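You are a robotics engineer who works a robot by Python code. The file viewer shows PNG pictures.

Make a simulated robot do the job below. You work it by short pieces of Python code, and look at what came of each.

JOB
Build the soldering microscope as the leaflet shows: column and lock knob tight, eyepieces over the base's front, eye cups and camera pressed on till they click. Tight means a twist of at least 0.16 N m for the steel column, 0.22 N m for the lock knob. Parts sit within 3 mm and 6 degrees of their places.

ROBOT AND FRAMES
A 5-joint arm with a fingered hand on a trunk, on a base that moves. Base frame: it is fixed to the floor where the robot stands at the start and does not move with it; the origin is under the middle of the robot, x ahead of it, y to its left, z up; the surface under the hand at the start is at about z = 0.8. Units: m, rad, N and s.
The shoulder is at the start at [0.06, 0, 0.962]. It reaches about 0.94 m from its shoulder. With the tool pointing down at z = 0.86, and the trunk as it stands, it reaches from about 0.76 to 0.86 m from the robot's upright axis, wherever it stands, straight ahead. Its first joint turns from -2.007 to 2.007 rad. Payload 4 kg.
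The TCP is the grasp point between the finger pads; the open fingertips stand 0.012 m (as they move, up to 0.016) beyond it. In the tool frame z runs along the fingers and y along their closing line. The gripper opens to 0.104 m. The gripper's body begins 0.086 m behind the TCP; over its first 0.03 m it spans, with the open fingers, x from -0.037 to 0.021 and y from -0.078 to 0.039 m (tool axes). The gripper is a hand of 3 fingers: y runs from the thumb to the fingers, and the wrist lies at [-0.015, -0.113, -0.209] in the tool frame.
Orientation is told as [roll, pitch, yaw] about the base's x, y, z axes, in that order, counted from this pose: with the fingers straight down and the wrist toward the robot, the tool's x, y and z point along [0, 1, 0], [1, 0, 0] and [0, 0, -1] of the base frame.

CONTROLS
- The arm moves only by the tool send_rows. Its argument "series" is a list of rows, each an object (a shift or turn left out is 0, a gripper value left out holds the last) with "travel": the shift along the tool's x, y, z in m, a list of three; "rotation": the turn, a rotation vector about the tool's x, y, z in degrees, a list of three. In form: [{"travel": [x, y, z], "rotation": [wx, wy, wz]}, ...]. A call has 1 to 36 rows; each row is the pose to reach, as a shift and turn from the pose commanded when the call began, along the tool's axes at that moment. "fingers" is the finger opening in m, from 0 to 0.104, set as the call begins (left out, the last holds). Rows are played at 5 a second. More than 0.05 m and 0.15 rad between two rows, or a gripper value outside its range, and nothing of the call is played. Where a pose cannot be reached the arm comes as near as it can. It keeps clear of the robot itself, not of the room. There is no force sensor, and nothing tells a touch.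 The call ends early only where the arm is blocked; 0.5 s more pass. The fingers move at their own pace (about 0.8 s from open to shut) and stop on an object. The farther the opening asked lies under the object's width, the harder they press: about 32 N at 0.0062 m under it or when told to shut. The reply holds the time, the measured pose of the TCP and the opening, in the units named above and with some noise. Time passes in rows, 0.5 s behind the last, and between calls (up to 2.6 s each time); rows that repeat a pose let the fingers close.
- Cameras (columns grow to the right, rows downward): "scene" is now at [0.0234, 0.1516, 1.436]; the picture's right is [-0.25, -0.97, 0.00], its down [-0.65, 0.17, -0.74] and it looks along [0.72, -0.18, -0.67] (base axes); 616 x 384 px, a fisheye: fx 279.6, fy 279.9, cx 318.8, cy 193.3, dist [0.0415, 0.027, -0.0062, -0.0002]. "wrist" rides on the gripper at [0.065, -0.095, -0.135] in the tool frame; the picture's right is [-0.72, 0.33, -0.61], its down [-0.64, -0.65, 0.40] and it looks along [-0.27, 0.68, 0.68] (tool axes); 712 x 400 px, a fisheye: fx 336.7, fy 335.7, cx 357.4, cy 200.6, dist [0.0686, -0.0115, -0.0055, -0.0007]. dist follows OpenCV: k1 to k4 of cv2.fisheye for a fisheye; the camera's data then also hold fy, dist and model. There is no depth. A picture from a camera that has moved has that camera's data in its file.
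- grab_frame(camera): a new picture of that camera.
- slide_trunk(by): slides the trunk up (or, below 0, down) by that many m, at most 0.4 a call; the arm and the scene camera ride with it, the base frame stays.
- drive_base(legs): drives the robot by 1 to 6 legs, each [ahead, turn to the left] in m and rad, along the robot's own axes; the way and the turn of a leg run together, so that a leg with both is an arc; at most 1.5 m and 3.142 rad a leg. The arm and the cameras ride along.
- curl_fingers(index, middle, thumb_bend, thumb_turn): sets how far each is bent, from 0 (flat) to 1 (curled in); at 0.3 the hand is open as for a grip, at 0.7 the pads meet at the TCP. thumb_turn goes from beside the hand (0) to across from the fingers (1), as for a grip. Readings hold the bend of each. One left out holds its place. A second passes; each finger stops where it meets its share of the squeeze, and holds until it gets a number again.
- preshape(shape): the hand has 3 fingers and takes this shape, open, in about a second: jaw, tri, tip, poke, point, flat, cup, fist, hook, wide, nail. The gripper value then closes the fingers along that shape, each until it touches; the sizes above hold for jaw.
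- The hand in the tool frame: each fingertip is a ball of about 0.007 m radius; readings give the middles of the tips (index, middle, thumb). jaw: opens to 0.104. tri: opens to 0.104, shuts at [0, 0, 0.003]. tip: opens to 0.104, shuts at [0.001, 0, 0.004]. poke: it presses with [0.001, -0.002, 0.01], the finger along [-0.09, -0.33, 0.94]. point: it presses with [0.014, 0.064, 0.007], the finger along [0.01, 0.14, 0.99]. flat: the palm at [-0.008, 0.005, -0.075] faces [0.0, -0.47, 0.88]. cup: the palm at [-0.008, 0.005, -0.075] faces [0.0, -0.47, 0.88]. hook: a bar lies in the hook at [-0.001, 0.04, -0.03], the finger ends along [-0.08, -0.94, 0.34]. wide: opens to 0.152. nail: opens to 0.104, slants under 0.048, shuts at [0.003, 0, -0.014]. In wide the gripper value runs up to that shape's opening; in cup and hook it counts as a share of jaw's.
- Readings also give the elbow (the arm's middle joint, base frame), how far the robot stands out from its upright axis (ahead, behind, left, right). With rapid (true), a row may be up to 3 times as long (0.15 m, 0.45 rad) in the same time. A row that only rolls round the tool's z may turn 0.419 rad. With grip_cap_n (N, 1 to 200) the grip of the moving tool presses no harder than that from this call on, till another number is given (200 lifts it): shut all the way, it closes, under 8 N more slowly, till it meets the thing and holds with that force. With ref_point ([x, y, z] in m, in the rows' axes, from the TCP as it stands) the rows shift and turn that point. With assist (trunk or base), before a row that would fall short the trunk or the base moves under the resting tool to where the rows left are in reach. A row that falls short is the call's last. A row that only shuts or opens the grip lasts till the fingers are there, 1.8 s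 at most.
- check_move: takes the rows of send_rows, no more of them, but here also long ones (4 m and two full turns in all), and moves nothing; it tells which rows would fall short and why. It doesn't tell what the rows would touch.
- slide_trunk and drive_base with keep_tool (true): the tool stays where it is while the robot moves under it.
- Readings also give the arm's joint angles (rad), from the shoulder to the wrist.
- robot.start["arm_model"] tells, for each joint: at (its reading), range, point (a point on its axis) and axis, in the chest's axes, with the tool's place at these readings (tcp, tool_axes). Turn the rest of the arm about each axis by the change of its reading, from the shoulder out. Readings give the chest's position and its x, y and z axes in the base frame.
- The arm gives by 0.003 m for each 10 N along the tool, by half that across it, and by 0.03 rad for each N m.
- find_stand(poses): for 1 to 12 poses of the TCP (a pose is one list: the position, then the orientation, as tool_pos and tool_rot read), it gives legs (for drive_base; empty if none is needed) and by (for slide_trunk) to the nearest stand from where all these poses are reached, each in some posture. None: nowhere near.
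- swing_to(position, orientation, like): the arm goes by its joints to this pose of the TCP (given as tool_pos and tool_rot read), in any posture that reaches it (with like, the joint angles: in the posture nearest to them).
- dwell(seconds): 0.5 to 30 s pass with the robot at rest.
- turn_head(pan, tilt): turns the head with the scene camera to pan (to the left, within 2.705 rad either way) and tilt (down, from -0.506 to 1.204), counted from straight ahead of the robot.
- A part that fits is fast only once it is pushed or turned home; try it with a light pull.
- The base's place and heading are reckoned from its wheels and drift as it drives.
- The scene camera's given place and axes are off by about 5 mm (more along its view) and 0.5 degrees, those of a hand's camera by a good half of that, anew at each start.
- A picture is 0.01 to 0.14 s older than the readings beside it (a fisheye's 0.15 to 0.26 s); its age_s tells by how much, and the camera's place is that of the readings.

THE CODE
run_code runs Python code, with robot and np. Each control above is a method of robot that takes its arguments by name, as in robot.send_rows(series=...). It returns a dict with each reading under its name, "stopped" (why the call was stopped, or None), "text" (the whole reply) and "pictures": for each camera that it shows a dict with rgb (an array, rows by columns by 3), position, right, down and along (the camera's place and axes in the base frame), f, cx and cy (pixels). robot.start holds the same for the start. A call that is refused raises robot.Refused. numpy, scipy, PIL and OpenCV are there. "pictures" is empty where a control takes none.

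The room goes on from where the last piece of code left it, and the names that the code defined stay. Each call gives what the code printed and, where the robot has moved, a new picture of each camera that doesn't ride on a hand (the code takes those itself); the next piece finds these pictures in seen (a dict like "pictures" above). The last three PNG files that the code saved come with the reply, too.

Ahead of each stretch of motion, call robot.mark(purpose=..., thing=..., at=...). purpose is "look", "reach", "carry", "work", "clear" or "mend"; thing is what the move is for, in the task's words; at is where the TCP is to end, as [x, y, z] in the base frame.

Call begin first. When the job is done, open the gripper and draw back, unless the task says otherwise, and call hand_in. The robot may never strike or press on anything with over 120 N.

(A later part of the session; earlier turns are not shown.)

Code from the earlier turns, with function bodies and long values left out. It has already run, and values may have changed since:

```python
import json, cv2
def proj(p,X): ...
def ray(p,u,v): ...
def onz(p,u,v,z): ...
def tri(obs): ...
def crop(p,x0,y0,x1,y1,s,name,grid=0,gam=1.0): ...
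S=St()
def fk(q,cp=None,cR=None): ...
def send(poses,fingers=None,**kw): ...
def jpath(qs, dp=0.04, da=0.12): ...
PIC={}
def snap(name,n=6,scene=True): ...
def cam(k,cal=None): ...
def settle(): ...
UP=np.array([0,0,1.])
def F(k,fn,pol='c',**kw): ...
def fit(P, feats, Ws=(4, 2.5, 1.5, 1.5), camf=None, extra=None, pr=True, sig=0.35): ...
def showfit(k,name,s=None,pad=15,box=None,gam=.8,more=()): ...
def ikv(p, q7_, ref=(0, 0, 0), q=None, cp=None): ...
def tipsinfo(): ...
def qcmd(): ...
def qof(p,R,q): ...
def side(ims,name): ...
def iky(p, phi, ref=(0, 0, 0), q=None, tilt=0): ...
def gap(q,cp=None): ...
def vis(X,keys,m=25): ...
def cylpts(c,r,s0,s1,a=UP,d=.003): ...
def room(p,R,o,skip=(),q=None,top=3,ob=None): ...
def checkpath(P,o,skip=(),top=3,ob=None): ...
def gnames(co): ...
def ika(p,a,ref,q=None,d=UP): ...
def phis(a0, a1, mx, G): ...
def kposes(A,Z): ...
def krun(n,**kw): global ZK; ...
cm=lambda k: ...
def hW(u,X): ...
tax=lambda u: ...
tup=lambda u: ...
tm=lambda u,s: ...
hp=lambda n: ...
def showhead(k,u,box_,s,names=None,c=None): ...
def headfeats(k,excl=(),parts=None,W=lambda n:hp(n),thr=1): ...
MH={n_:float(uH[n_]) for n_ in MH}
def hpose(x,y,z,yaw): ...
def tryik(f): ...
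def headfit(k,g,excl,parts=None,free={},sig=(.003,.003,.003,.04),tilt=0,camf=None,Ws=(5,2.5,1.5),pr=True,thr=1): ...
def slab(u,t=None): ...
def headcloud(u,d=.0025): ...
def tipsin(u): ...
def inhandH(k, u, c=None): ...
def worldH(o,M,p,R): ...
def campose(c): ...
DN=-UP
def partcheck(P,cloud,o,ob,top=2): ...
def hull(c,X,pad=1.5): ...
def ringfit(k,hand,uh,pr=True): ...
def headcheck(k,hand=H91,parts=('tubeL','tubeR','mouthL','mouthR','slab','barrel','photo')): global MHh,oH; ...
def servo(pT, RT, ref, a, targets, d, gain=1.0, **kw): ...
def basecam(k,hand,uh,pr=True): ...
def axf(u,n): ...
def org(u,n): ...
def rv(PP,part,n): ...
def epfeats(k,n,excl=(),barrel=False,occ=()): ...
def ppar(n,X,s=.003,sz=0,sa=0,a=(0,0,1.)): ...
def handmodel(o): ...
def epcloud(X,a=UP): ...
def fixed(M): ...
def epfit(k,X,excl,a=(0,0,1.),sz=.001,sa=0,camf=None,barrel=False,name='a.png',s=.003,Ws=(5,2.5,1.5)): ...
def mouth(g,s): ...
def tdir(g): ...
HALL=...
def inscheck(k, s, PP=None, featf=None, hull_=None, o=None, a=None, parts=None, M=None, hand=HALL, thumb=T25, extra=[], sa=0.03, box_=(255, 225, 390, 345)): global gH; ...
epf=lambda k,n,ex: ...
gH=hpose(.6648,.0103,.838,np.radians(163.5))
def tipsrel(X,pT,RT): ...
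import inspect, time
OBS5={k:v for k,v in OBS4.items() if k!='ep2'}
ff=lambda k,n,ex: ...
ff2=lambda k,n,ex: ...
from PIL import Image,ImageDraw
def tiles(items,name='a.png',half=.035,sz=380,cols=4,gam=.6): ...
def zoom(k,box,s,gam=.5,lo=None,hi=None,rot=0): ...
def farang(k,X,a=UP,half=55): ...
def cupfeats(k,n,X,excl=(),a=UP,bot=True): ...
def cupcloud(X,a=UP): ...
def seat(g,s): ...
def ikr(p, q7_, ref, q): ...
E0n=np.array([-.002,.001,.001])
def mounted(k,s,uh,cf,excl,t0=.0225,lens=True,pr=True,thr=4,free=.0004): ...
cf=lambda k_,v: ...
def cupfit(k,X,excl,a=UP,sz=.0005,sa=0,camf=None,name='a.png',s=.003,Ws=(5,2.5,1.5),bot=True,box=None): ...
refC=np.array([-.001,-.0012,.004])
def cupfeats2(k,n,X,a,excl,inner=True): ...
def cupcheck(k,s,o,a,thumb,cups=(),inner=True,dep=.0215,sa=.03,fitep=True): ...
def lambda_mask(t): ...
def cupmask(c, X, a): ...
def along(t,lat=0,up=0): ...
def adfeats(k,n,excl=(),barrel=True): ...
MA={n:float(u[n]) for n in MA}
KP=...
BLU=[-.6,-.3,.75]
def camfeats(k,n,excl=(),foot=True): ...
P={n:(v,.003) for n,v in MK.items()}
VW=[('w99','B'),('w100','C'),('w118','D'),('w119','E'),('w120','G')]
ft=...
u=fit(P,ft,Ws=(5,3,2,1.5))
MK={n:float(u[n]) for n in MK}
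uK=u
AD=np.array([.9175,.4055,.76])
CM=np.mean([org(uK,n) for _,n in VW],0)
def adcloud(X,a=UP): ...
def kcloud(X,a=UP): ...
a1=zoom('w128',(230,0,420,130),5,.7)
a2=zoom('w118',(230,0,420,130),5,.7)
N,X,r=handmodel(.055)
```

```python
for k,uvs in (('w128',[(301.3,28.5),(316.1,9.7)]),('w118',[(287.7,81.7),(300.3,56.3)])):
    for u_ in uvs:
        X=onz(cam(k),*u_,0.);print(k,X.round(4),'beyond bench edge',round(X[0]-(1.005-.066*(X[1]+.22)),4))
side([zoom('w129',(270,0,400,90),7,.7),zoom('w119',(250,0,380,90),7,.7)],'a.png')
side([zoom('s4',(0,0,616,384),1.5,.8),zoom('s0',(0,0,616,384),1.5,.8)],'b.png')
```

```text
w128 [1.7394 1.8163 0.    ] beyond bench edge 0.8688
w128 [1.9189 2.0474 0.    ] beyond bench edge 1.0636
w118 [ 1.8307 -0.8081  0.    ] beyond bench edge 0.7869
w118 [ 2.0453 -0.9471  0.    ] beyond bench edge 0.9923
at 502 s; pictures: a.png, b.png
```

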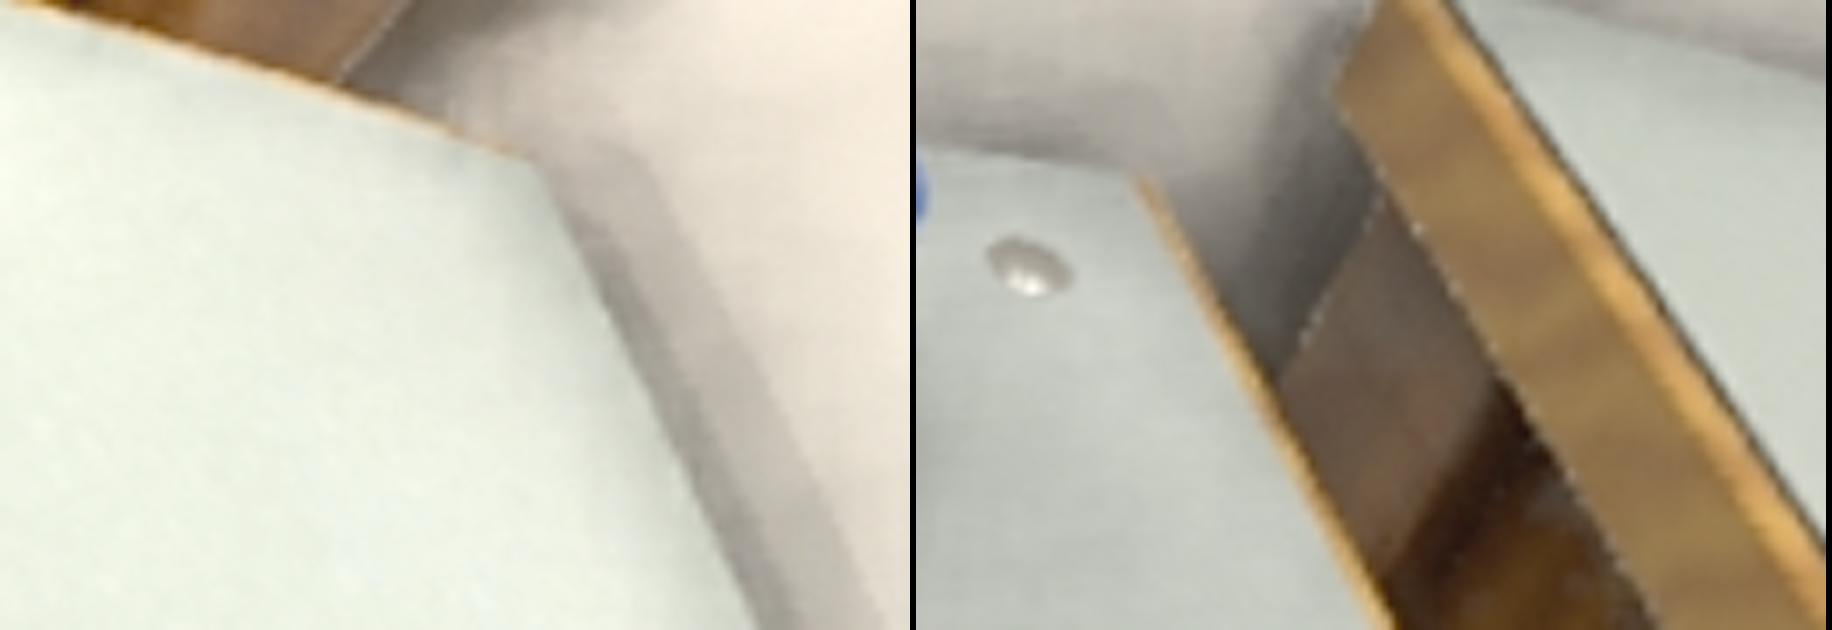

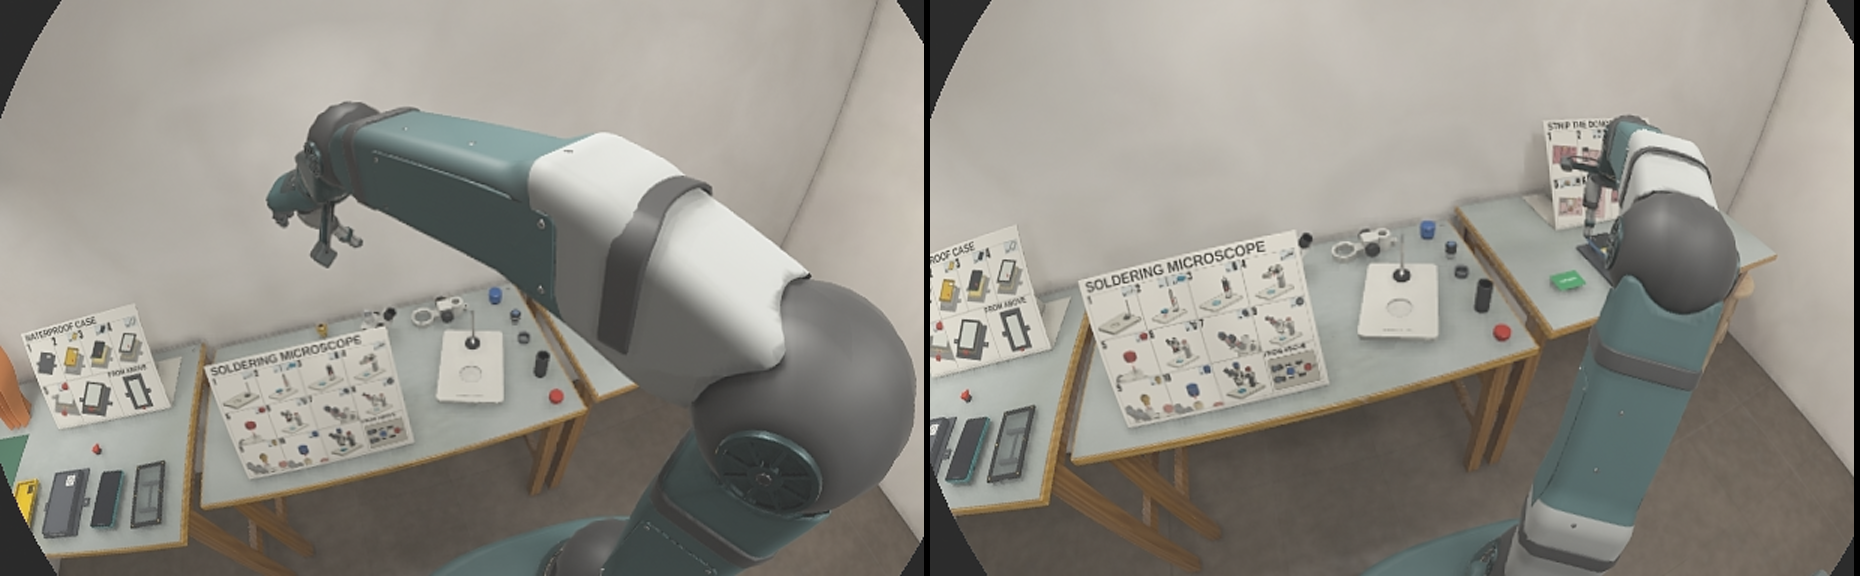

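```python
keys=[k for k in PIC if k[0]=='w']
# where would the wall's foot be seen through the gap between the benches, or right of the last bench
for nm,X in (('gap R',[1.03,-.235,0]),('far right',[1.10,-1.3,0]),('corner',[1.12,-1.55,1.0])):
    print(nm,[(k,tuple(uv.tolist())) for k,uv,d in vis(X,list(PIC),m=10) if k[0]=='w' or k in('s0','s4','s5','s86','s112')])
print({k:cam(k)['position'].round(2).tolist() for k in keys if cam(k)['position'][1]<-.15})
```

```text
gap R [('w0', (123, 205)), ('s0', (338, 245)), ('w1', (230, 253)), ('w2', (185, 349)), ('s4', (336, 266)), ('s5', (369, 292)), ('w6', (439, 173)), ('w7', (439, 173)), ('w8', (459, 190)), ('w9', (470, 190)), ('w10', (471, 192)), ('w11', (462, 188)), ('w12', (160, 313)), ('w13', (144, 337)), ('w14', (144, 337)), ('w15', (144, 338)), ('w16', (144, 340)), ('w17', (189, 257)), ('w18', (364, 229)), ('w19', (173, 227)), ('w20', (173, 226)), ('w21', (172, 227)), ('w22', (190, 254)), ('w23', (173, 224)), ('w24', (173, 224)), ('w25', (293, 287)), ('w26', (372, 210)), ('w27', (273, 80)), ('w28', (173, 223)), ('w29', (184, 269)), ('w30', (190, 267)), ('w31', (239, 275)), ('w32', (272, 292)), ('w33', (306, 316)), ('w34', (189, 267)), ('w35', (237, 276)), ('w36', (259, 286)), ('w37', (258, 289)), ('w40', (258, 289)), ('w41', (287, 308)), ('w42', (189, 268)), ('w43', (196, 269)), ('w44', (195, 269)), ('w45', (259, 285)), ('w50', (263, 242)), ('w51', (264, 242)), ('w52', (263, 241)), ('w53', (263, 241)), ('w54', (157, 202)), ('w55', (157, 203)), ('w56', (232, 284)), ('w57', (238, 281)), ('w58', (328, 327)), ('w59', (205, 336)), ('w60', (220, 329)), ('w61', (215, 328)), ('w62', (57, 305)), ('w63', (412, 346)), ('w64', (414, 343)), ('w65', (262, 361)), ('w66', (239, 358)), ('w67', (220, 272)), ('w68', (227, 270)), ('w69', (223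, 269)), ('w70', (226, 269)), ('w71', (120, 171)), ('w72', (121, 166)), ('w73', (238, 282)), ('w74', (237, 280)), ('w75', (239, 281)), ('w76', (293, 313)), ('w77', (230, 285)), ('w78', (229, 284)), ('w79', (323, 331)), ('w80', (324, 333)), ('w81', (325, 333)), ('w82', (324, 332)), ('w83', (287, 306)), ('w84', (288, 312)), ('w85', (287, 306)), ('w86', (283, 316)), ('s86', (366, 299)), ('w89', (450, 353)), ('w93', (235, 259)), ('w94', (231, 260)), ('w95', (236, 256)), ('w96', (245, 257)), ('w97', (241, 257)), ('w98', (234, 261)), ('w99', (202, 289)), ('w100', (204, 284)), ('w101', (198, 288)), ('w102', (151, 305)), ('w103', (152, 304)), ('w104', (151, 301)), ('w105', (150, 302)), ('w106', (155, 296)), ('w112', (166, 258)), ('s112', (365, 303)), ('w113', (151, 264)), ('w114', (151, 264)), ('w115', (150, 262)), ('w116', (153, 261)), ('w117', (152, 262)), ('w118', (192, 268)), ('w119', (194, 264)), ('w120', (194, 264)), ('w121', (190, 269)), ('w122', (161, 312)), ('w123', (160, 305)), ('w124', (160, 305)), ('w125', (159, 305)), ('w126', (160, 305)), ('w127', (159, 306)), ('w131', (149, 289)), ('w132', (148, 288)), ('w133', (152, 288)), ('w134', (152, 288)), ('w135', (152, 287)), ('w136', (152, 288)), ('w137', (151, 290))]
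far right [('w0', (362, 225)), ('s0', (465, 207)), ('w1', (424, 327)), ('s4', (454, 228)), ('s5', (485, 248)), ('w6', (586, 222)), ('w7', (586, 222)), ('w8', (596, 261)), ('w9', (608, 261)), ('w10', (609, 262)), ('w11', (599, 259)), ('w31', (447, 317)), ('w32', (476, 238)), ('w33', (479, 194)), ('w35', (445, 320)), ('w36', (470, 268)), ('w37', (469, 271)), ('w40', (469, 271)), ('w41', (478, 215)), ('w45', (469, 277)), ('w50', (464, 285)), ('w51', (466, 285)), ('w52', (466, 284)), ('w53', (466, 284)), ('w54', (393, 180)), ('w55', (393, 181)), ('w56', (436, 318)), ('w57', (444, 316)), ('w58', (483, 175)), ('w63', (579, 210)), ('w64', (582, 206)), ('w67', (414, 345)), ('w68', (424, 338)), ('w69', (417, 350)), ('w70', (421, 350)), ('w71', (356, 125)), ('w72', (361, 122)), ('w73', (445, 315)), ('w74', (445, 315)), ('w75', (447, 315)), ('w76', (476, 208)), ('w77', (438, 325)), ('w78', (437, 325)), ('w79', (477, 186)), ('w80', (479, 188)), ('w81', (479, 188)), ('w82', (480, 188)), ('w83', (478, 218)), ('w84', (478, 220)), ('w85', (477, 214)), ('w86', (465, 226)), ('s86', (480, 256)), ('w89', (632, 293)), ('w93', (421, 326)), ('w94', (418, 328)), ('w95', (424, 329)), ('w96', (439, 306)), ('w97', (433, 315)), ('w98', (423, 317)), ('w99', (442, 244)), ('w100', (448, 241)), ('w101', (440, 244)), ('s112', (477, 260)), ('w118', (427, 206)), ('w119', (432, 201)), ('w120', (432, 201)), ('w121', (426, 206))]
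corner [('w0', (571, 135)), ('s0', (537, 85)), ('w1', (632, 288)), ('s4', (523, 119)), ('s5', (565, 140)), ('w31', (660, 268)), ('w32', (651, 107)), ('w35', (659, 271)), ('w36', (664, 168)), ('w37', (663, 170)), ('w40', (663, 170)), ('w41', (626, 52)), ('w45', (667, 184)), ('w50', (670, 221)), ('w51', (673, 221)), ('w52', (673, 219)), ('w53', (673, 219)), ('w54', (593, 72)), ('w55', (593, 72)), ('w56', (643, 267)), ('w57', (654, 263)), ('w67', (629, 326)), ('w68', (639, 313)), ('w69', (635, 336)), ('w70', (640, 333)), ('w73', (655, 261)), ('w74', (655, 260)), ('w75', (658, 260)), ('w76', (612, 39)), ('w77', (651, 279)), ('w78', (652, 279)), ('w83', (628, 60)), ('w84', (626, 59)), ('w85', (625, 55)), ('w86', (609, 74)), ('s86', (558, 153)), ('w93', (625, 294)), ('w94', (622, 296)), ('w95', (631, 298)), ('w96', (642, 253)), ('w97', (638, 270)), ('w98', (624, 276)), ('w99', (650, 127)), ('w100', (659, 123)), ('w101', (650, 128)), ('s112', (553, 162)), ('w118', (621, 70)), ('w119', (626, 64)), ('w120', (626, 64)), ('w121', (619, 69))]
{'w0': [0.53, -0.24, 1.16]}
at 502 s; pictures: none, as the robot has not moved
```

```python
def score_corner(keys,xs,ys,zs=np.linspace(.95,1.6,60)):
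    out={}
    for k in keys:
        c=cam(k);g=c['rgb'].astype(np.float32).mean(2);L=cv2.GaussianBlur(g,(0,0),3)-cv2.GaussianBlur(g,(0,0),.7);H,W_=g.shape
        XX,YY=np.meshgrid(xs,ys);Q=np.stack([np.repeat(XX.ravel(),len(zs)),np.repeat(YY.ravel(),len(zs)),np.tile(zs,XX.size)],1)
        uv=proj(c,Q).astype(np.float32).reshape(XX.size,len(zs),2);v=np.clip(cv2.remap(L,uv[...,0],uv[...,1],cv2.INTER_LINEAR),-3,6)
        ok=(uv[...,0]>5)&(uv[...,0]<W_-25)&(uv[...,1]>5)&(uv[...,1]<H-5);out[k]=((v*ok).sum(1)/np.maximum(ok.sum(1),12)).reshape(XX.shape)
    return out
xs=np.arange(.95,1.4,.003);ys=np.arange(-2.0,-1.1,.006)
ks=['w0','w54','w99','w100','w101','w118','w119','w120','w36','w37','w50','w76','w86','s0','s4','s5','s86','s112']
sc=score_corner(ks,xs,ys);T_=sum(sc.values());j,i=np.unravel_index(T_.argmax(),T_.shape);print(xs[i],ys[j],'beyond bench edge line',xs[i]-(1.005-.066*(ys[j]+.22)))
for k in ks: print(k,cam(k)['position'].round(2),'x at that y: %.3f'%xs[sc[k][j].argmax()],'%.1f'%sc[k][j].max())
Image.fromarray((255*np.clip(T_/T_.max(),0,1)).astype(np.uint8)).resize((900,900)).save('a.png')
```

```text
1.1270000000000002 -1.7779999999999998 beyond bench edge line 0.01917200000000041
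w0 [ 0.53 -0.24  1.16] x at that y: 1.124 6.0
w54 [ 0.62 -0.06  0.97] x at that y: 1.121 6.0
w99 [ 0.79 -0.06  0.98] x at that y: 1.124 5.1
w100 [ 0.79 -0.06  0.94] x at that y: 1.127 4.0
w101 [ 0.79 -0.07  0.97] x at that y: 1.124 5.0
w118 [ 0.73 -0.07  0.96] x at that y: 1.127 6.0
w119 [ 0.73 -0.07  0.93] x at that y: 1.124 6.0
w120 [ 0.73 -0.07  0.93] x at that y: 1.124 6.0
w36 [0.71 0.07 1.05] x at that y: 1.121 6.0
w37 [0.71 0.07 1.05] x at that y: 1.124 6.0
w50 [0.6  0.11 0.95] x at that y: 1.301 5.1
w76 [0.71 0.05 1.08] x at that y: 1.082 6.0
w86 [0.71 0.06 1.19] x at that y: 1.121 6.0
s0 [0.02 0.15 1.44] x at that y: 1.118 6.0
s4 [0.02 0.15 1.68] x at that y: 1.118 6.0
s5 [0.27 0.29 1.68] x at that y: 1.115 6.0
s86 [0.27 0.29 1.79] x at that y: 1.115 6.0
s112 [0.27 0.29 1.86] x at that y: 1.115 6.0
at 502 s; pictures: a.png
```

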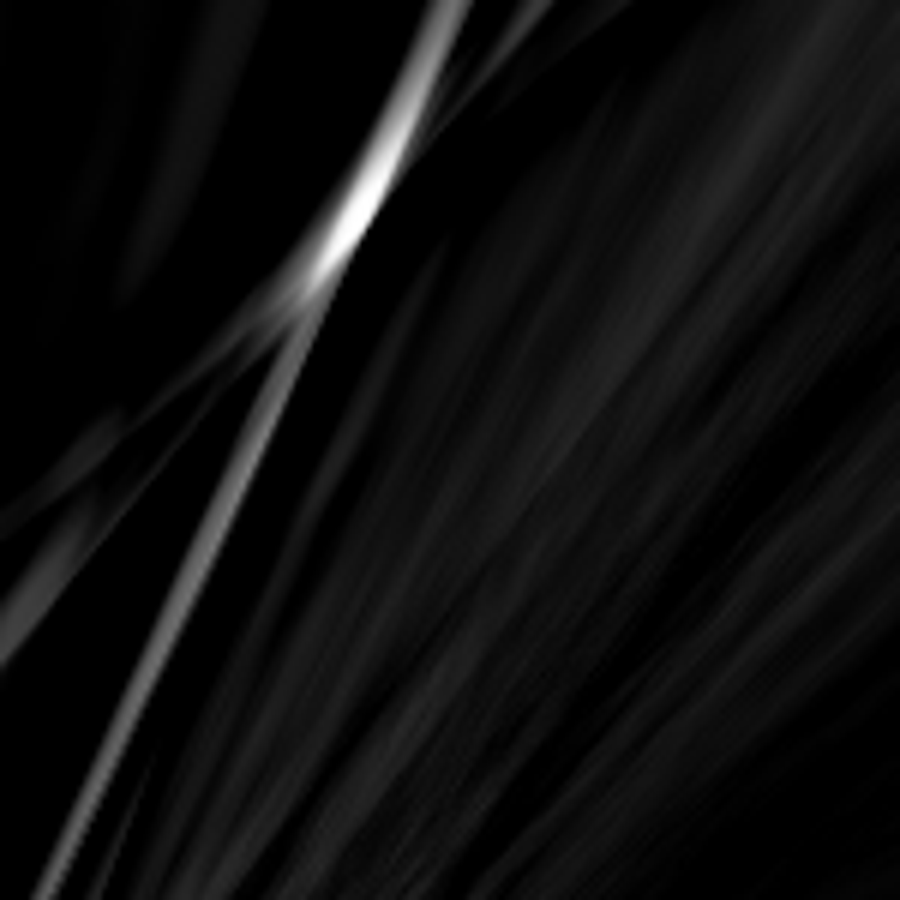

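```python
edge=lambda y:1.005-.066*(y+.22)
for k,uvs in (('w129',[(361.2,21.2),(392.6,85.4),(346.8,24),(377.6,88.3)]),('w128',[(343,39),(383,123),(330,43),(366,124)])):
    print(k,[(lambda X:(round(X[1],3),round(X[0]-edge(X[1]),4)))(onz(cam(k),*u_,.76)) for u_ in uvs])
def wallimg(k,dl,ys,zs):
    YY,ZZ=np.meshgrid(ys,zs);Q=np.stack([edge(YY.ravel())+dl,YY.ravel(),ZZ.ravel()],1);c=cam(k);uv=proj(c,Q).astype(np.float32).reshape(*YY.shape,2)
    g=np.log(c['rgb'].astype(np.float32).mean(2)+1);m=np.ones(g.shape,np.uint8)
    if k[0]=='w': cv2.fillPoly(m,[np.array(HALL,np.int32)],0);m=cv2.erode(m,np.ones((21,21),np.uint8),borderValue=0)
    m&=(g>np.log(60)).astype(np.uint8)
    return cv2.remap(g,uv[...,0],uv[...,1],cv2.INTER_LINEAR),cv2.remap(m,uv[...,0],uv[...,1],cv2.INTER_NEAREST)*((Q-c['position'])@c['along']>0).reshape(YY.shape)
ys=np.arange(.95,-.5,-.002);zs=np.arange(1.1,.77,-.002);rows=[]
for k in ('w87','w89','w92','w128','w129','w107','w99','w118','w76'):
    g,m=wallimg(k,.02,ys,zs);m=m.astype(np.float32);hp_=g-cv2.GaussianBlur(g*m,(0,0),12)/np.maximum(cv2.GaussianBlur(m,(0,0),12),1e-3);im=(np.clip(128+hp_*2500,0,255)*m).astype(np.uint8);cv2.putText(im,k,(3,15),0,.5,255,1);rows.append(im)
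Image.fromarray(np.hstack([np.vstack(rows[:5]),np.vstack(rows[5:]+[rows[0]*0])])).save('a.png')
```

```text
w129 [(np.float64(0.786), np.float64(0.0261)), (np.float64(0.694), np.float64(0.0252)), (np.float64(0.769), np.float64(-0.005)), (np.float64(0.684), np.float64(-0.0046))]
w128 [(np.float64(0.787), np.float64(0.0293)), (np.float64(0.667), np.float64(0.0325)), (np.float64(0.771), np.float64(0.0015)), (np.float64(0.662), np.float64(0.0025))]
at 502 s; pictures: a.png
```

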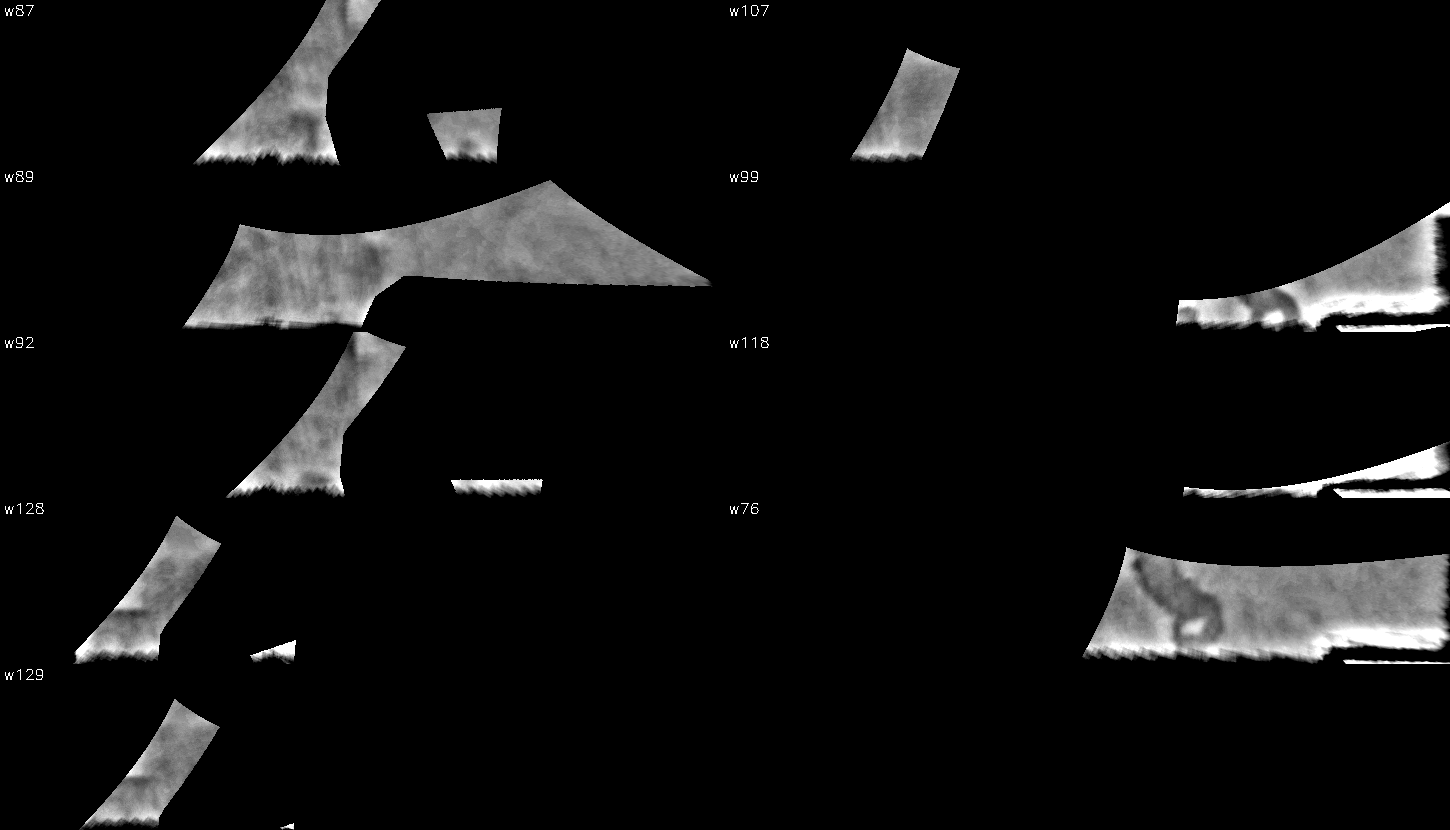

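```python
def wallgap(p,R,o,g=.02):
    N,X,r=handmodel(o);X=p+X@R.T;d=(edge(X[:,1])+g-X[:,0])*.998-r;return 'wall %s %.1f'%(N[d.argmin()],1e3*d.min())
for o_ in (.104,.055,.044,.028): N,X,r=handmodel(o_);print(o_,(X[:,1]+r).max().round(4))
PT=hW(gH,[MH['hPu'],0,MH['hPz']])+[.001,0,0];print(PT)
refA=np.array([-.001,-.0005,.004])
for tl,ph in ((0,0),(-5,0),(-8,0),(-8,5),(-10,0)):
    q=iky(AD+[0,0,.028],np.radians(ph),refA,np.array([0,1.5,0,1,0,.3,0]),tilt=np.radians(tl));p,R=fk(q);a=DN@R;o=refA+a*.028
    print(tl,ph,q.round(3),a.round(3),wallgap(p,R,.043),wallgap(p,R,.028),gap(q))
    for h in (.03,.01,-.0217):
        qi=ika(PT+[0,0,h],a,o,np.array([.3,.7,0,2.4,0,-.5,0]),DN);print('    ins',h,qi.round(3),room(*fk(qi),.043,(),qi,3,OBS5))
for tl in (0,5):
    q=iky(CM+[0,0,.024],0,refC,np.array([0,1.5,0,1,0,.3,0]),tilt=np.radians(tl));p,R=fk(q);a=DN@R;o=refC+a*.024
    print('camera',tl,q.round(3),a.round(3),wallgap(p,R,.058))
    for h in (.035,.02,0):
        qi=ika(PT+[0,0,.0136+h],a,o,np.array([.3,.7,0,2.4,0,-.5,0]),DN);print('    ins',h,qi.round(3),room(*fk(qi),.058,(),qi,3,OBS5))
```

```text
0.104 0.073
0.055 0.0595
0.044 0.0564
0.028 0.0521
[0.6799 0.0061 0.9518]
0 0 [-0.376  1.786  0.     0.788  0.    -0.079 -0.025] [0.015 0.    1.   ] wall middle 9.0 wall middle 12.9 joint [0.8182 0.3505 1.0014] fore 0.1215 neck 0.1713
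    ins 0.03 [ 0.405  0.869  0.     2.392  0.    -0.766 -0.025] cupL-thumb 41.5 | cupR-thumb 44.8 | epL-thumb 47.0
    ins 0.01 [ 0.405  0.94   0.     2.357  0.    -0.801 -0.025] cupL-thumb 32.1 | photo-thumb 32.7 | epL-thumb 34.1
    ins -0.0217 [ 0.405  1.048  0.     2.296  0.    -0.848 -0.025] photo-thumb 5.7 | slab-thumb 14.6 | cupL-thumb 17.5
-5 0 [-0.376  1.774  0.     0.868  0.    -0.234 -0.025] [ 0.017 -0.087  0.996] wall middle 13.0 wall middle 16.9 joint [0.8014 0.3436 0.9907] fore 0.1090 neck 0.1562
    ins 0.03 [ 0.405  0.911  0.     2.423  0.    -0.926 -0.025] cupL-thumb 40.2 | cupR-thumb 43.5 | epL-thumb 45.3
    ins 0.01 [ 0.405  0.982  0.     2.385  0.    -0.959 -0.025] cupL-thumb 29.3 | photo-thumb 30.3 | epL-thumb 32.9
    ins -0.0217 [ 0.405  1.091  0.     2.32   0.    -1.003 -0.025] photo-thumb 4.5 | slab-thumb 12.2 | cupL-thumb 14.9
-8 0 [-0.376  1.775  0.     0.902  0.    -0.321 -0.025] [ 0.017 -0.139  0.99 ] wall middle 15.5 wall middle 19.4 joint [0.7918 0.3396 0.9836] fore 0.1007 neck 0.1484
    ins 0.03 [ 0.405  0.941  0.     2.437  0.    -1.022 -0.025] cupL-thumb 39.5 | cupR-thumb 42.9 | epL-thumb 44.3
    ins 0.01 [ 0.405  1.013  0.     2.398  0.    -1.054 -0.025] cupL-thumb 27.2 | photo-thumb 28.9 | epL-thumb 32.2
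    ins -0.0217 [ 0.405  1.122  0.     2.329  0.    -1.095 -0.025] photo-thumb 3.9 | slab-thumb 10.7 | cupL-thumb 13.2
-8 5 [-0.382  1.774  0.     0.903  0.    -0.325 -0.126] [ 0.089 -0.139  0.986] wall middle 17.6 wall middle 21.3 joint [0.7906 0.3425 0.9838] fore 0.1000 neck 0.1474
    ins 0.03 [ 0.395  0.94   0.     2.437  0.    -1.026 -0.126] cupL-thumb 40.3 | cupR-thumb 41.5 | epL-thumb 45.2
    ins 0.01 [ 0.395  1.012  0.     2.398  0.    -1.058 -0.126] cupL-thumb 27.9 | photo-thumb 28.8 | cupR-thumb 31.3
    ins -0.0217 [ 0.395  1.121  0.     2.33   0.    -1.099 -0.126] photo-thumb 3.7 | slab-thumb 10.6 | cupL-thumb 14.2
-10 0 [-0.376  1.778  0.     0.92   0.    -0.377 -0.025] [ 0.018 -0.174  0.985] wall middle 17.3 wall middle 21.1 joint [0.7855 0.3371 0.9785] fore 0.0948 neck 0.1438
    ins 0.03 [ 0.405  0.963  0.     2.445  0.    -1.087 -0.025] cupL-thumb 38.9 | cupR-thumb 42.5 | epL-thumb 43.7
    ins 0.01 [ 0.405  1.035  0.     2.404  0.    -1.118 -0.025] cupL-thumb 25.8 | photo-thumb 27.9 | cupR-thumb 31.6
    ins -0.0217 [ 0.405  1.144  0.     2.334  0.    -1.156 -0.025] photo-thumb 3.6 | slab-thumb 9.7 | cupL-thumb 12.1
camera 0 [ 0.453  1.926  0.     0.484  0.     0.086 -0.024] [ 0.014 -0.     1.   ] wall index 23.9
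    ins 0.035 [ 0.405  0.817  0.     2.413  0.    -0.735 -0.024] cupL-thumb 45.6 | cupR-thumb 49.2 | epL-thumb 55.1
    ins 0.02 [ 0.405  0.871  0.     2.389  0.    -0.764 -0.024] cupL-thumb 36.0 | cupR-thumb 40.1 | epL-thumb 43.2
    ins 0 [ 0.405  0.941  0.     2.355  0.    -0.8   -0.024] cupL-thumb 26.4 | epL-thumb 29.0 | cupR-thumb 31.1
iky short 0.0028695456519052254
camera 5 [ 0.453  2.039  0.     0.215  0.     0.323 -0.024] [0.013 0.082 0.997] wall index 23.5
    ins 0.035 [ 0.405  0.79   0.     2.375  0.    -0.587 -0.024] cupL-thumb 47.9 | cupR-thumb 51.3 | epL-thumb 57.6
    ins 0.02 [ 0.405  0.842  0.     2.353  0.    -0.617 -0.024] cupL-thumb 37.7 | cupR-thumb 41.7 | epL-thumb 45.5
    ins 0 [ 0.405  0.911  0.     2.32   0.    -0.654 -0.024] cupL-thumb 27.6 | epL-thumb 30.8 | cupR-thumb 32.3
at 502 s; pictures: none, as the robot has not moved
```

```python
TLA,PHA=np.radians(-6),np.radians(3);q0=qcmd()
qg=iky(AD+[0,0,.029]-E0n,PHA,refA,np.array([0,1.5,0,1,0,.3,0]),tilt=TLA);Rg=fk(qg)[1]
Xh=AD+[0,0,.029]-E0n-Rg[:,2]*.032+[-.002,0,0]
qh=iky(Xh,PHA,refA,qg,tilt=TLA)
qa=ikv([.62,.02,1.05],2.55,q=q0)
qb=ikv([.70,.10,1.07],1.6,q=qa)
qc=ikv([.79,.235,1.01],.5,q=qb)
qd=iky([.875,.36,.895],np.radians(0),refA,qh,tilt=np.radians(6))
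for q in (qa,qb,qc,qd,qh): print(q.round(3),fk(q)[0].round(3),gap(q))
P1=jpath([q0,qa,qb,qc,qd,qh],dp=.04,da=.25);print(len(P1))
q=q0
for p,R in P1: q=qof(p,R,q);print(p.round(3),wallgap(p,R,.05),'|',' | '.join([s for s in room(p,R,.05,(),q,4,OBS5).split(' | ') if 'wall' not in s][:2]))
```

```text
[0.417 0.648 0.    2.435 0.    0.058 2.55 ] [0.62 0.02 1.05] joint [0.5826 0.0281 1.2853] fore 0.3188 neck 0.2646
[0.214 0.655 0.    2.203 0.    0.283 1.6  ] [0.7  0.1  1.07] joint [0.6774 0.0691 1.3053] fore 0.3084 neck 0.2463
[-0.115  1.005  0.     1.641  0.     0.496  0.5  ] [0.79  0.235 1.01 ] joint [0.8175 0.2082 1.2453] fore 0.2724 neck 0.2195
[-0.333  1.339  0.     1.4    0.    -0.139 -0.027] [0.875 0.361 0.899] joint [0.795  0.3172 1.119 ] fore 0.1725 neck 0.1722
[-0.381  1.65   0.     1.051  0.    -0.312 -0.086] [0.913 0.406 0.824] joint [0.7939 0.3432 1.0204] fore 0.1236 neck 0.1450
21
[0.592 0.002 1.016] wall thumb 382.5 | cupR-index 21.5 | epR-index 34.8
[0.617 0.009 1.044] wall thumb 357.4 | cupR-index 30.4 | cupL-middle 42.5
[0.619 0.029 1.049] wall thumb 353.9 | cupR-index 37.8 | cupL-middle 43.7
[0.626 0.048 1.05 ] wall cam 333.2 | cupL-index 39.6 | cupR-index 42.8
[0.644 0.063 1.054] wall cam 300.0 | cupL-index 38.6 | epL-index 51.6
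[0.668 0.078 1.06 ] wall cam 266.0 | cupL-middle 47.3 | epL-middle 59.7
[0.693 0.094 1.067] wall cam 235.4 | cupL-middle 69.3 | epL-middle 79.3
[0.714 0.112 1.073] wall cam 210.1 | cupL-middle 95.1 | leaflet-thumb 95.2
[0.735 0.133 1.072] wall cam 187.8 | leaflet-thumb 94.6 | cupL-middle 120.3
[0.754 0.154 1.066] wall cam 169.7 | leaflet-thumb 95.1 | cupL-middle 145.3
[0.77  0.178 1.054] wall cam 157.4 | leaflet-thumb 97.1 | slab-middle 165.8
[0.782 0.203 1.037] wall palm 140.9 | leaflet-thumb 99.4 | slab-middle 185.7
[0.789 0.23  1.015] wall palm 121.0 | leaflet-thumb 99.7 | knobs-middle 204.9
[0.798 0.257 0.989] wall palm 106.3 | leaflet-thumb 107.7 | bench-middle 200.2
[0.817 0.283 0.966] wall palm 90.9 | leaflet-thumb 123.8 | bench-middle 179.6
[0.838 0.309 0.945] wall palm 77.2 | leaflet-thumb 145.8 | adapter-index 149.0
[0.859 0.335 0.925] wall middle 62.1 | adapter-index 117.1 | leaflet-cam 130.0
[0.875 0.36  0.901] wall middle 48.5 | adapter-index 86.6 | leaflet-cam 115.1
[0.89  0.381 0.871] wall middle 36.2 | adapter-index 57.4 | bench-index 98.7
[0.907 0.399 0.841] wall middle 22.2 | adapter-index 30.4 | bench-thumb 67.6
[0.913 0.406 0.824] wall middle 17.1 | adapter-thumb 19.4 | bench-thumb 49.4
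at 502 s; pictures: none, as the robot has not moved
```

```python
qa=ikv([.63,.03,1.05],2.3,q=q0);qb=ikv([.715,.115,1.065],1.4,q=qa)
P1=jpath([q0,qa,qb,qc,qd,qh],dp=.04,da=.25);print(len(P1));checkpath(P1[:9],.046,ob=OBS5,top=2)
robot.mark(purpose='reach',thing='brass adapter',at=[float(x) for x in fk(qg)[0]])
r=send(P1,fingers=.044,rapid=True);settle();w=snap('138',scene=False);tipsinfo();crop(w,240,170,440,370,6,'a.png',10)
```

```text
21
[0.591 0.002 1.013] cupR-index 20.2 | epR-index 33.4
[0.613 0.008 1.034] cupR-index 23.8 | epR-index 37.3
[0.628 0.021 1.048] cupR-index 33.3 | cupL-middle 41.1
[0.632 0.039 1.05 ] cupL-middle 39.3 | cupR-index 40.2
[0.644 0.057 1.052] cupL-middle 37.0 | epL-middle 50.6
[0.663 0.074 1.055] cupL-middle 42.0 | epL-middle 54.6
[0.687 0.092 1.059] cupL-middle 60.9 | epL-middle 70.8
[0.711 0.111 1.064] cupL-middle 87.9 | leaflet-thumb 88.3
[0.732 0.132 1.066] leaflet-thumb 88.8 | cupL-middle 115.8
t 507.3 stop None pos [0.9111, 0.4064, 0.824] rpy [-0.057, -0.103, 0.464] open 0.0435 bend [0.53, 0.53, 0.54, 1.0] q [-0.387, 1.646, 0.0, 1.063, 0.0, -0.319, -0.082] chest [0.2537, 0.1424, 1.3892] xyh [0.2531, 0.1411, 0.014]
  err mm [-2.1  0.6  0.3] deg [0.05 0.13 0.03]
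t 507.8 bend [0.53, 0.53, 0.54, 1.0] open 0.0435 tips [[0.0058, 0.0292, 0.0044], [-0.0108, 0.0289, 0.0035], [-0.0002, -0.0299, 0.0033]] h [ 0.0207  0.021  -0.0259] v [ 0.0211  0.0202 -0.0154]
at 508 s; pictures: scene, w.png, a.png
```

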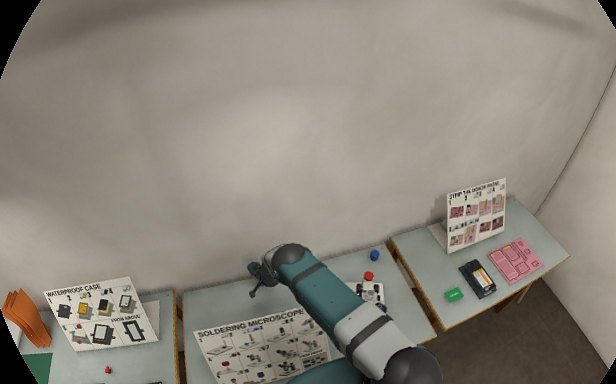

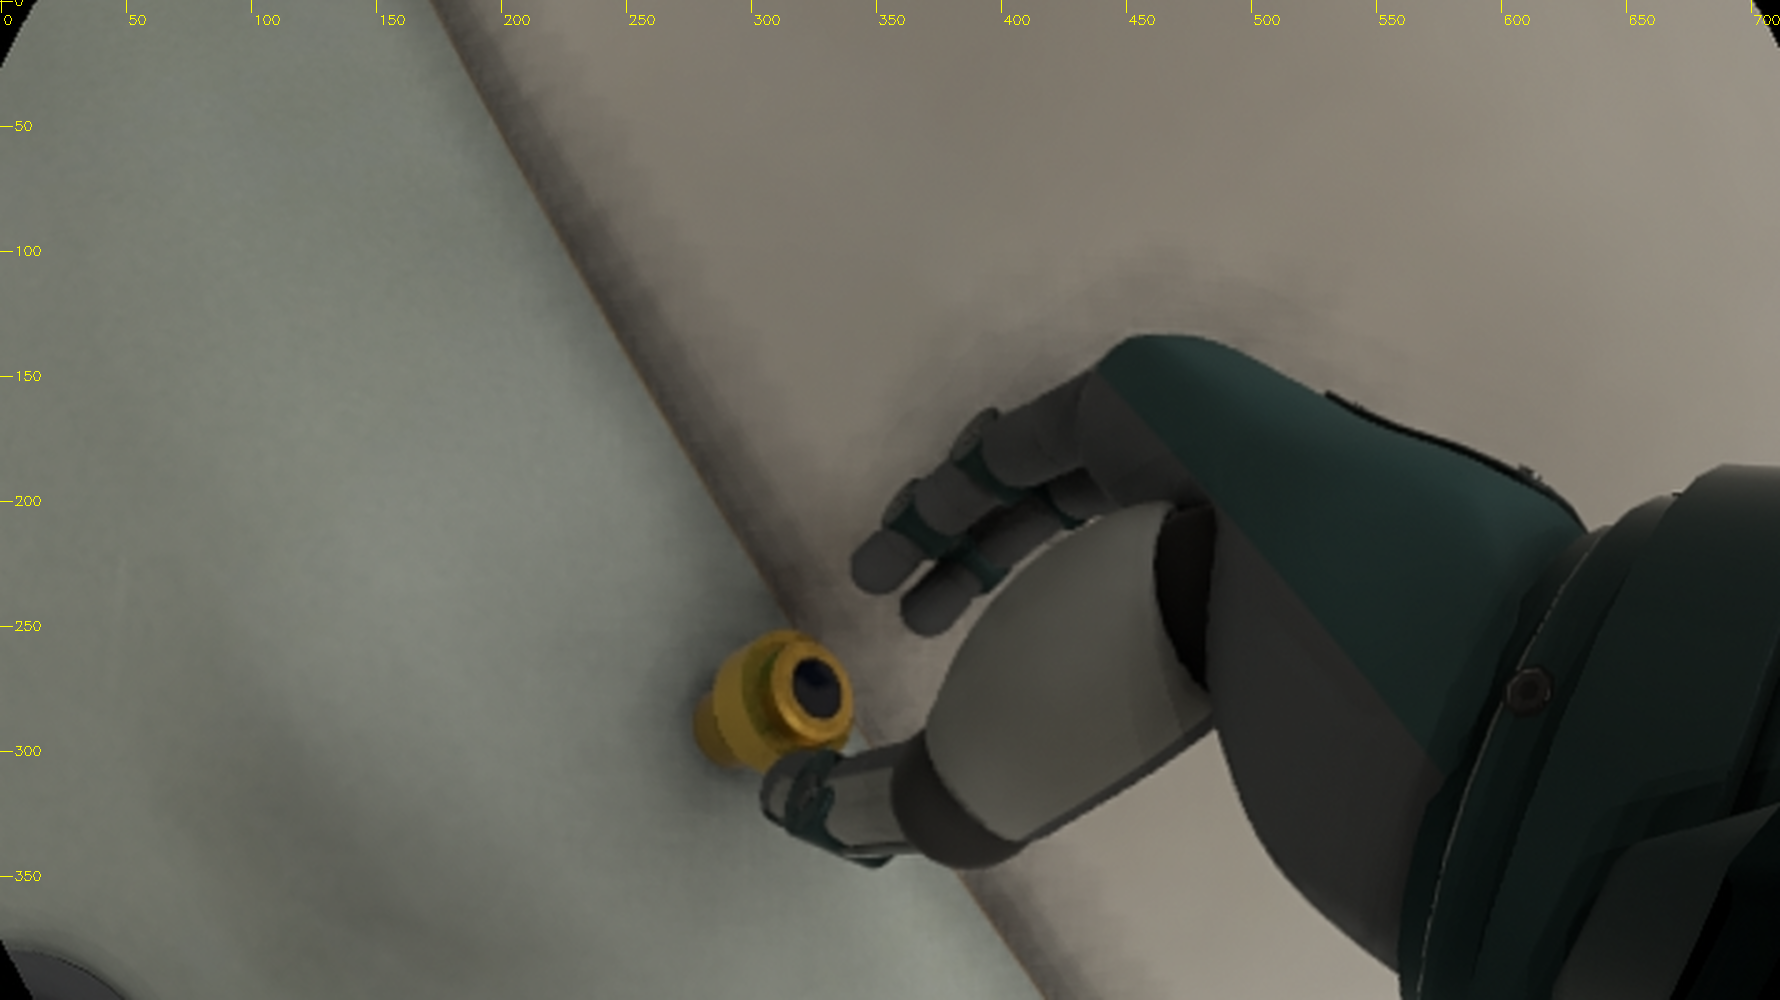

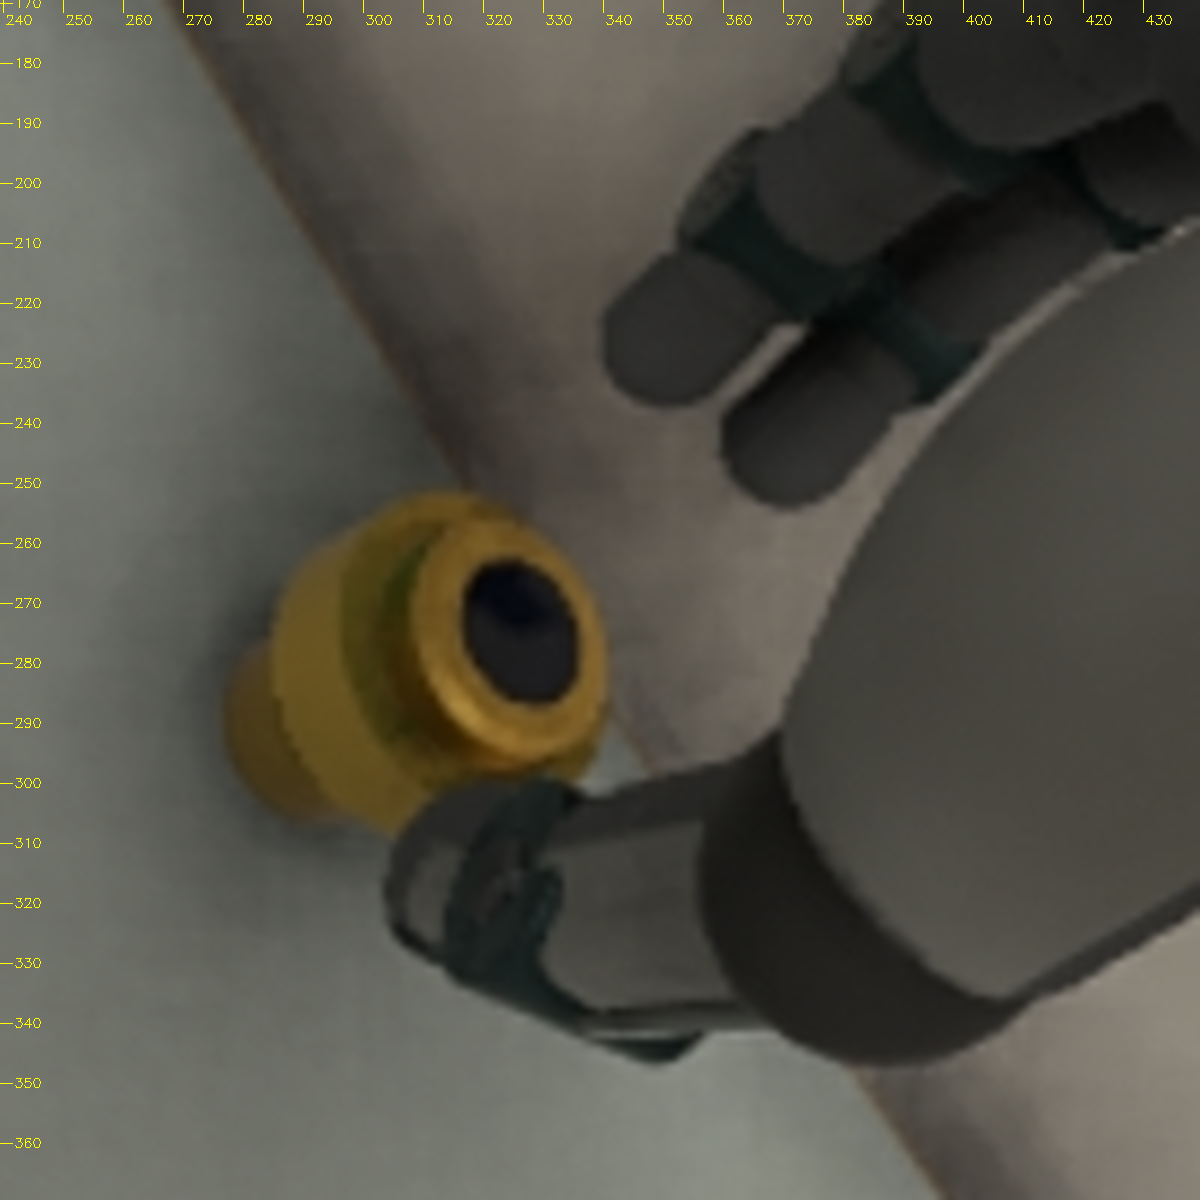

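```python
T44=np.array([[301,318],[304,305],[313,298],[330,297],[339,300],[360,294],[367,288],[370,268],[380,245],[420,215],[440,350],[330,350],[302,326]],float)
def adfit(k,X,excl,a=UP,sz=.002,sa=0,camf=None,name='a.png',s=.003,Ws=(5,2.5,1.5),box=None,barrel=True):
    a=np.array(a,float);P=fixed(MA);P.update(ppar('A',X,s,sz,sa,a/a[2]));u=fit(P,adfeats(k,'A',excl,barrel),Ws=Ws,camf=camf)
    if name: showfit(k,name,12,15,box=box)
    return org(u,'A'),axf(u,'A')
X,A_=adfit('w138',AD,[T44]);pc,Rc=campose(cam('w138'));print(X.round(4),((X+[0,0,.029]-pc)@Rc).round(4),(pc-S.Cp).round(4))
X0_,_=adfit('w138',AD,[T44],sz=0,name=None);print(X0_.round(4))
print([(lambda X:(round(X[1],3),round(X[0]-edge(X[1]),4)))(onz(cam('w138'),*u_,.76)) for u_ in [(266.3,169.7),(310,241),(396,369)]])
```

```text
Ax=0.9162(0.3)  Ay=0.4050(0.1)  Az=0.7599(0.4)
  fit: w138:52/0.15 w138:0/0.00 w138:58/0.12 w138:35/0.13
[0.9162 0.405  0.7599] [-0.0015  0.0023  0.0353] [-0.0039 -0.0004 -0.0002]
Ax=0.9161(0.1)  Ay=0.4051(0.0)
  fit: w138:50/0.14 w138:0/0.00 w138:58/0.12 w138:36/0.12
[0.9161 0.4051 0.76  ]
[(np.float64(0.495), np.float64(-0.0048)), (np.float64(0.429), np.float64(-0.0048)), (np.float64(0.301), np.float64(-0.0035))]
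at 508 s; pictures: a.png
```

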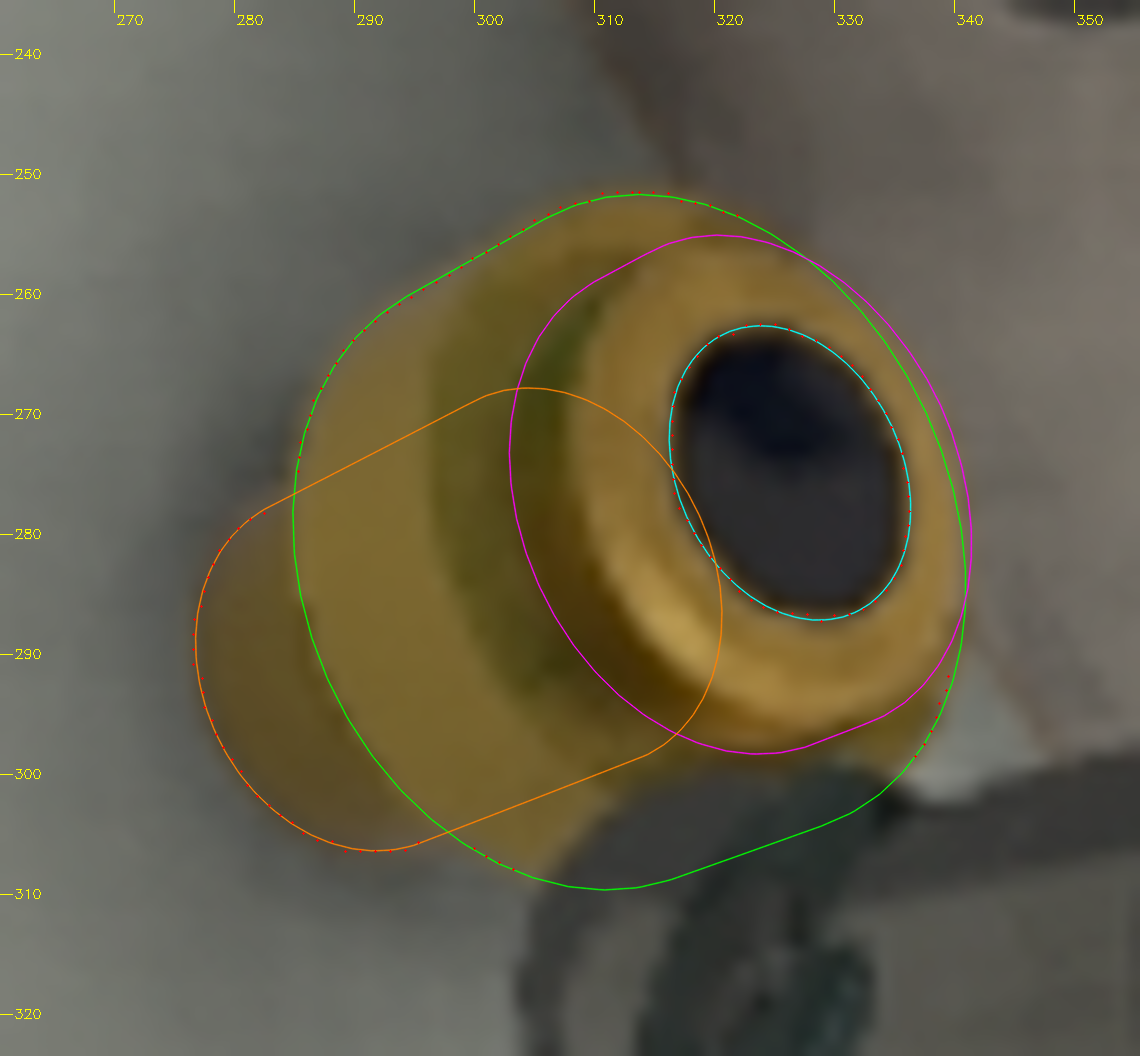

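```python
AD=np.array([.9162,.405,.76]);e=pc+Rc@refA-(S.Cp+S.CR@refA);print(e)
q=qcmd();P1=[];G=AD+[0,0,.029]-e
for h in (.022,.012,.004,0):
    q=iky(G-Rg[:,2]*h,PHA,refA,q,tilt=TLA);P1.append(fk(q))
for p,R in P1: print(wallgap(p+e,R,.044,.015))
r=send(P1);settle();w=snap('139',scene=False)
X,A_=adfit('w139',AD,[T44]);pc,Rc=campose(cam('w139'));print(X.round(4),'body centre in hand',((X+[0,0,.029]-pc)@Rc).round(4),(pc-S.Cp).round(4))
```

```text
[-0.0039 -0.0004 -0.0002]
wall middle 13.7
wall middle 12.5
wall middle 11.5
wall middle 11.0
t 508.9 stop None pos [0.9175, 0.407, 0.7921] rpy [-0.055, -0.1, 0.463] open 0.0435 bend [0.53, 0.53, 0.54, 1.0] q [-0.386, 1.773, 0.0, 0.876, 0.0, -0.257, -0.082] chest [0.2536, 0.1423, 1.3892] xyh [0.2531, 0.1411, 0.014]
  err mm [-2.1  0.5 -1. ] deg [0.07 0.34 0.17]
Ax=0.9179(0.3)  Ay=0.4057(0.0)  Az=0.7607(0.3)
  fit: w139:45/0.11 w139:17/0.68 w139:65/0.13 w139:34/0.14
[0.9179 0.4057 0.7607] body centre in hand [-0.0016 -0.001   0.0031] [-0.002   0.001  -0.0003]
at 509 s; pictures: scene, w.png, a.png
```

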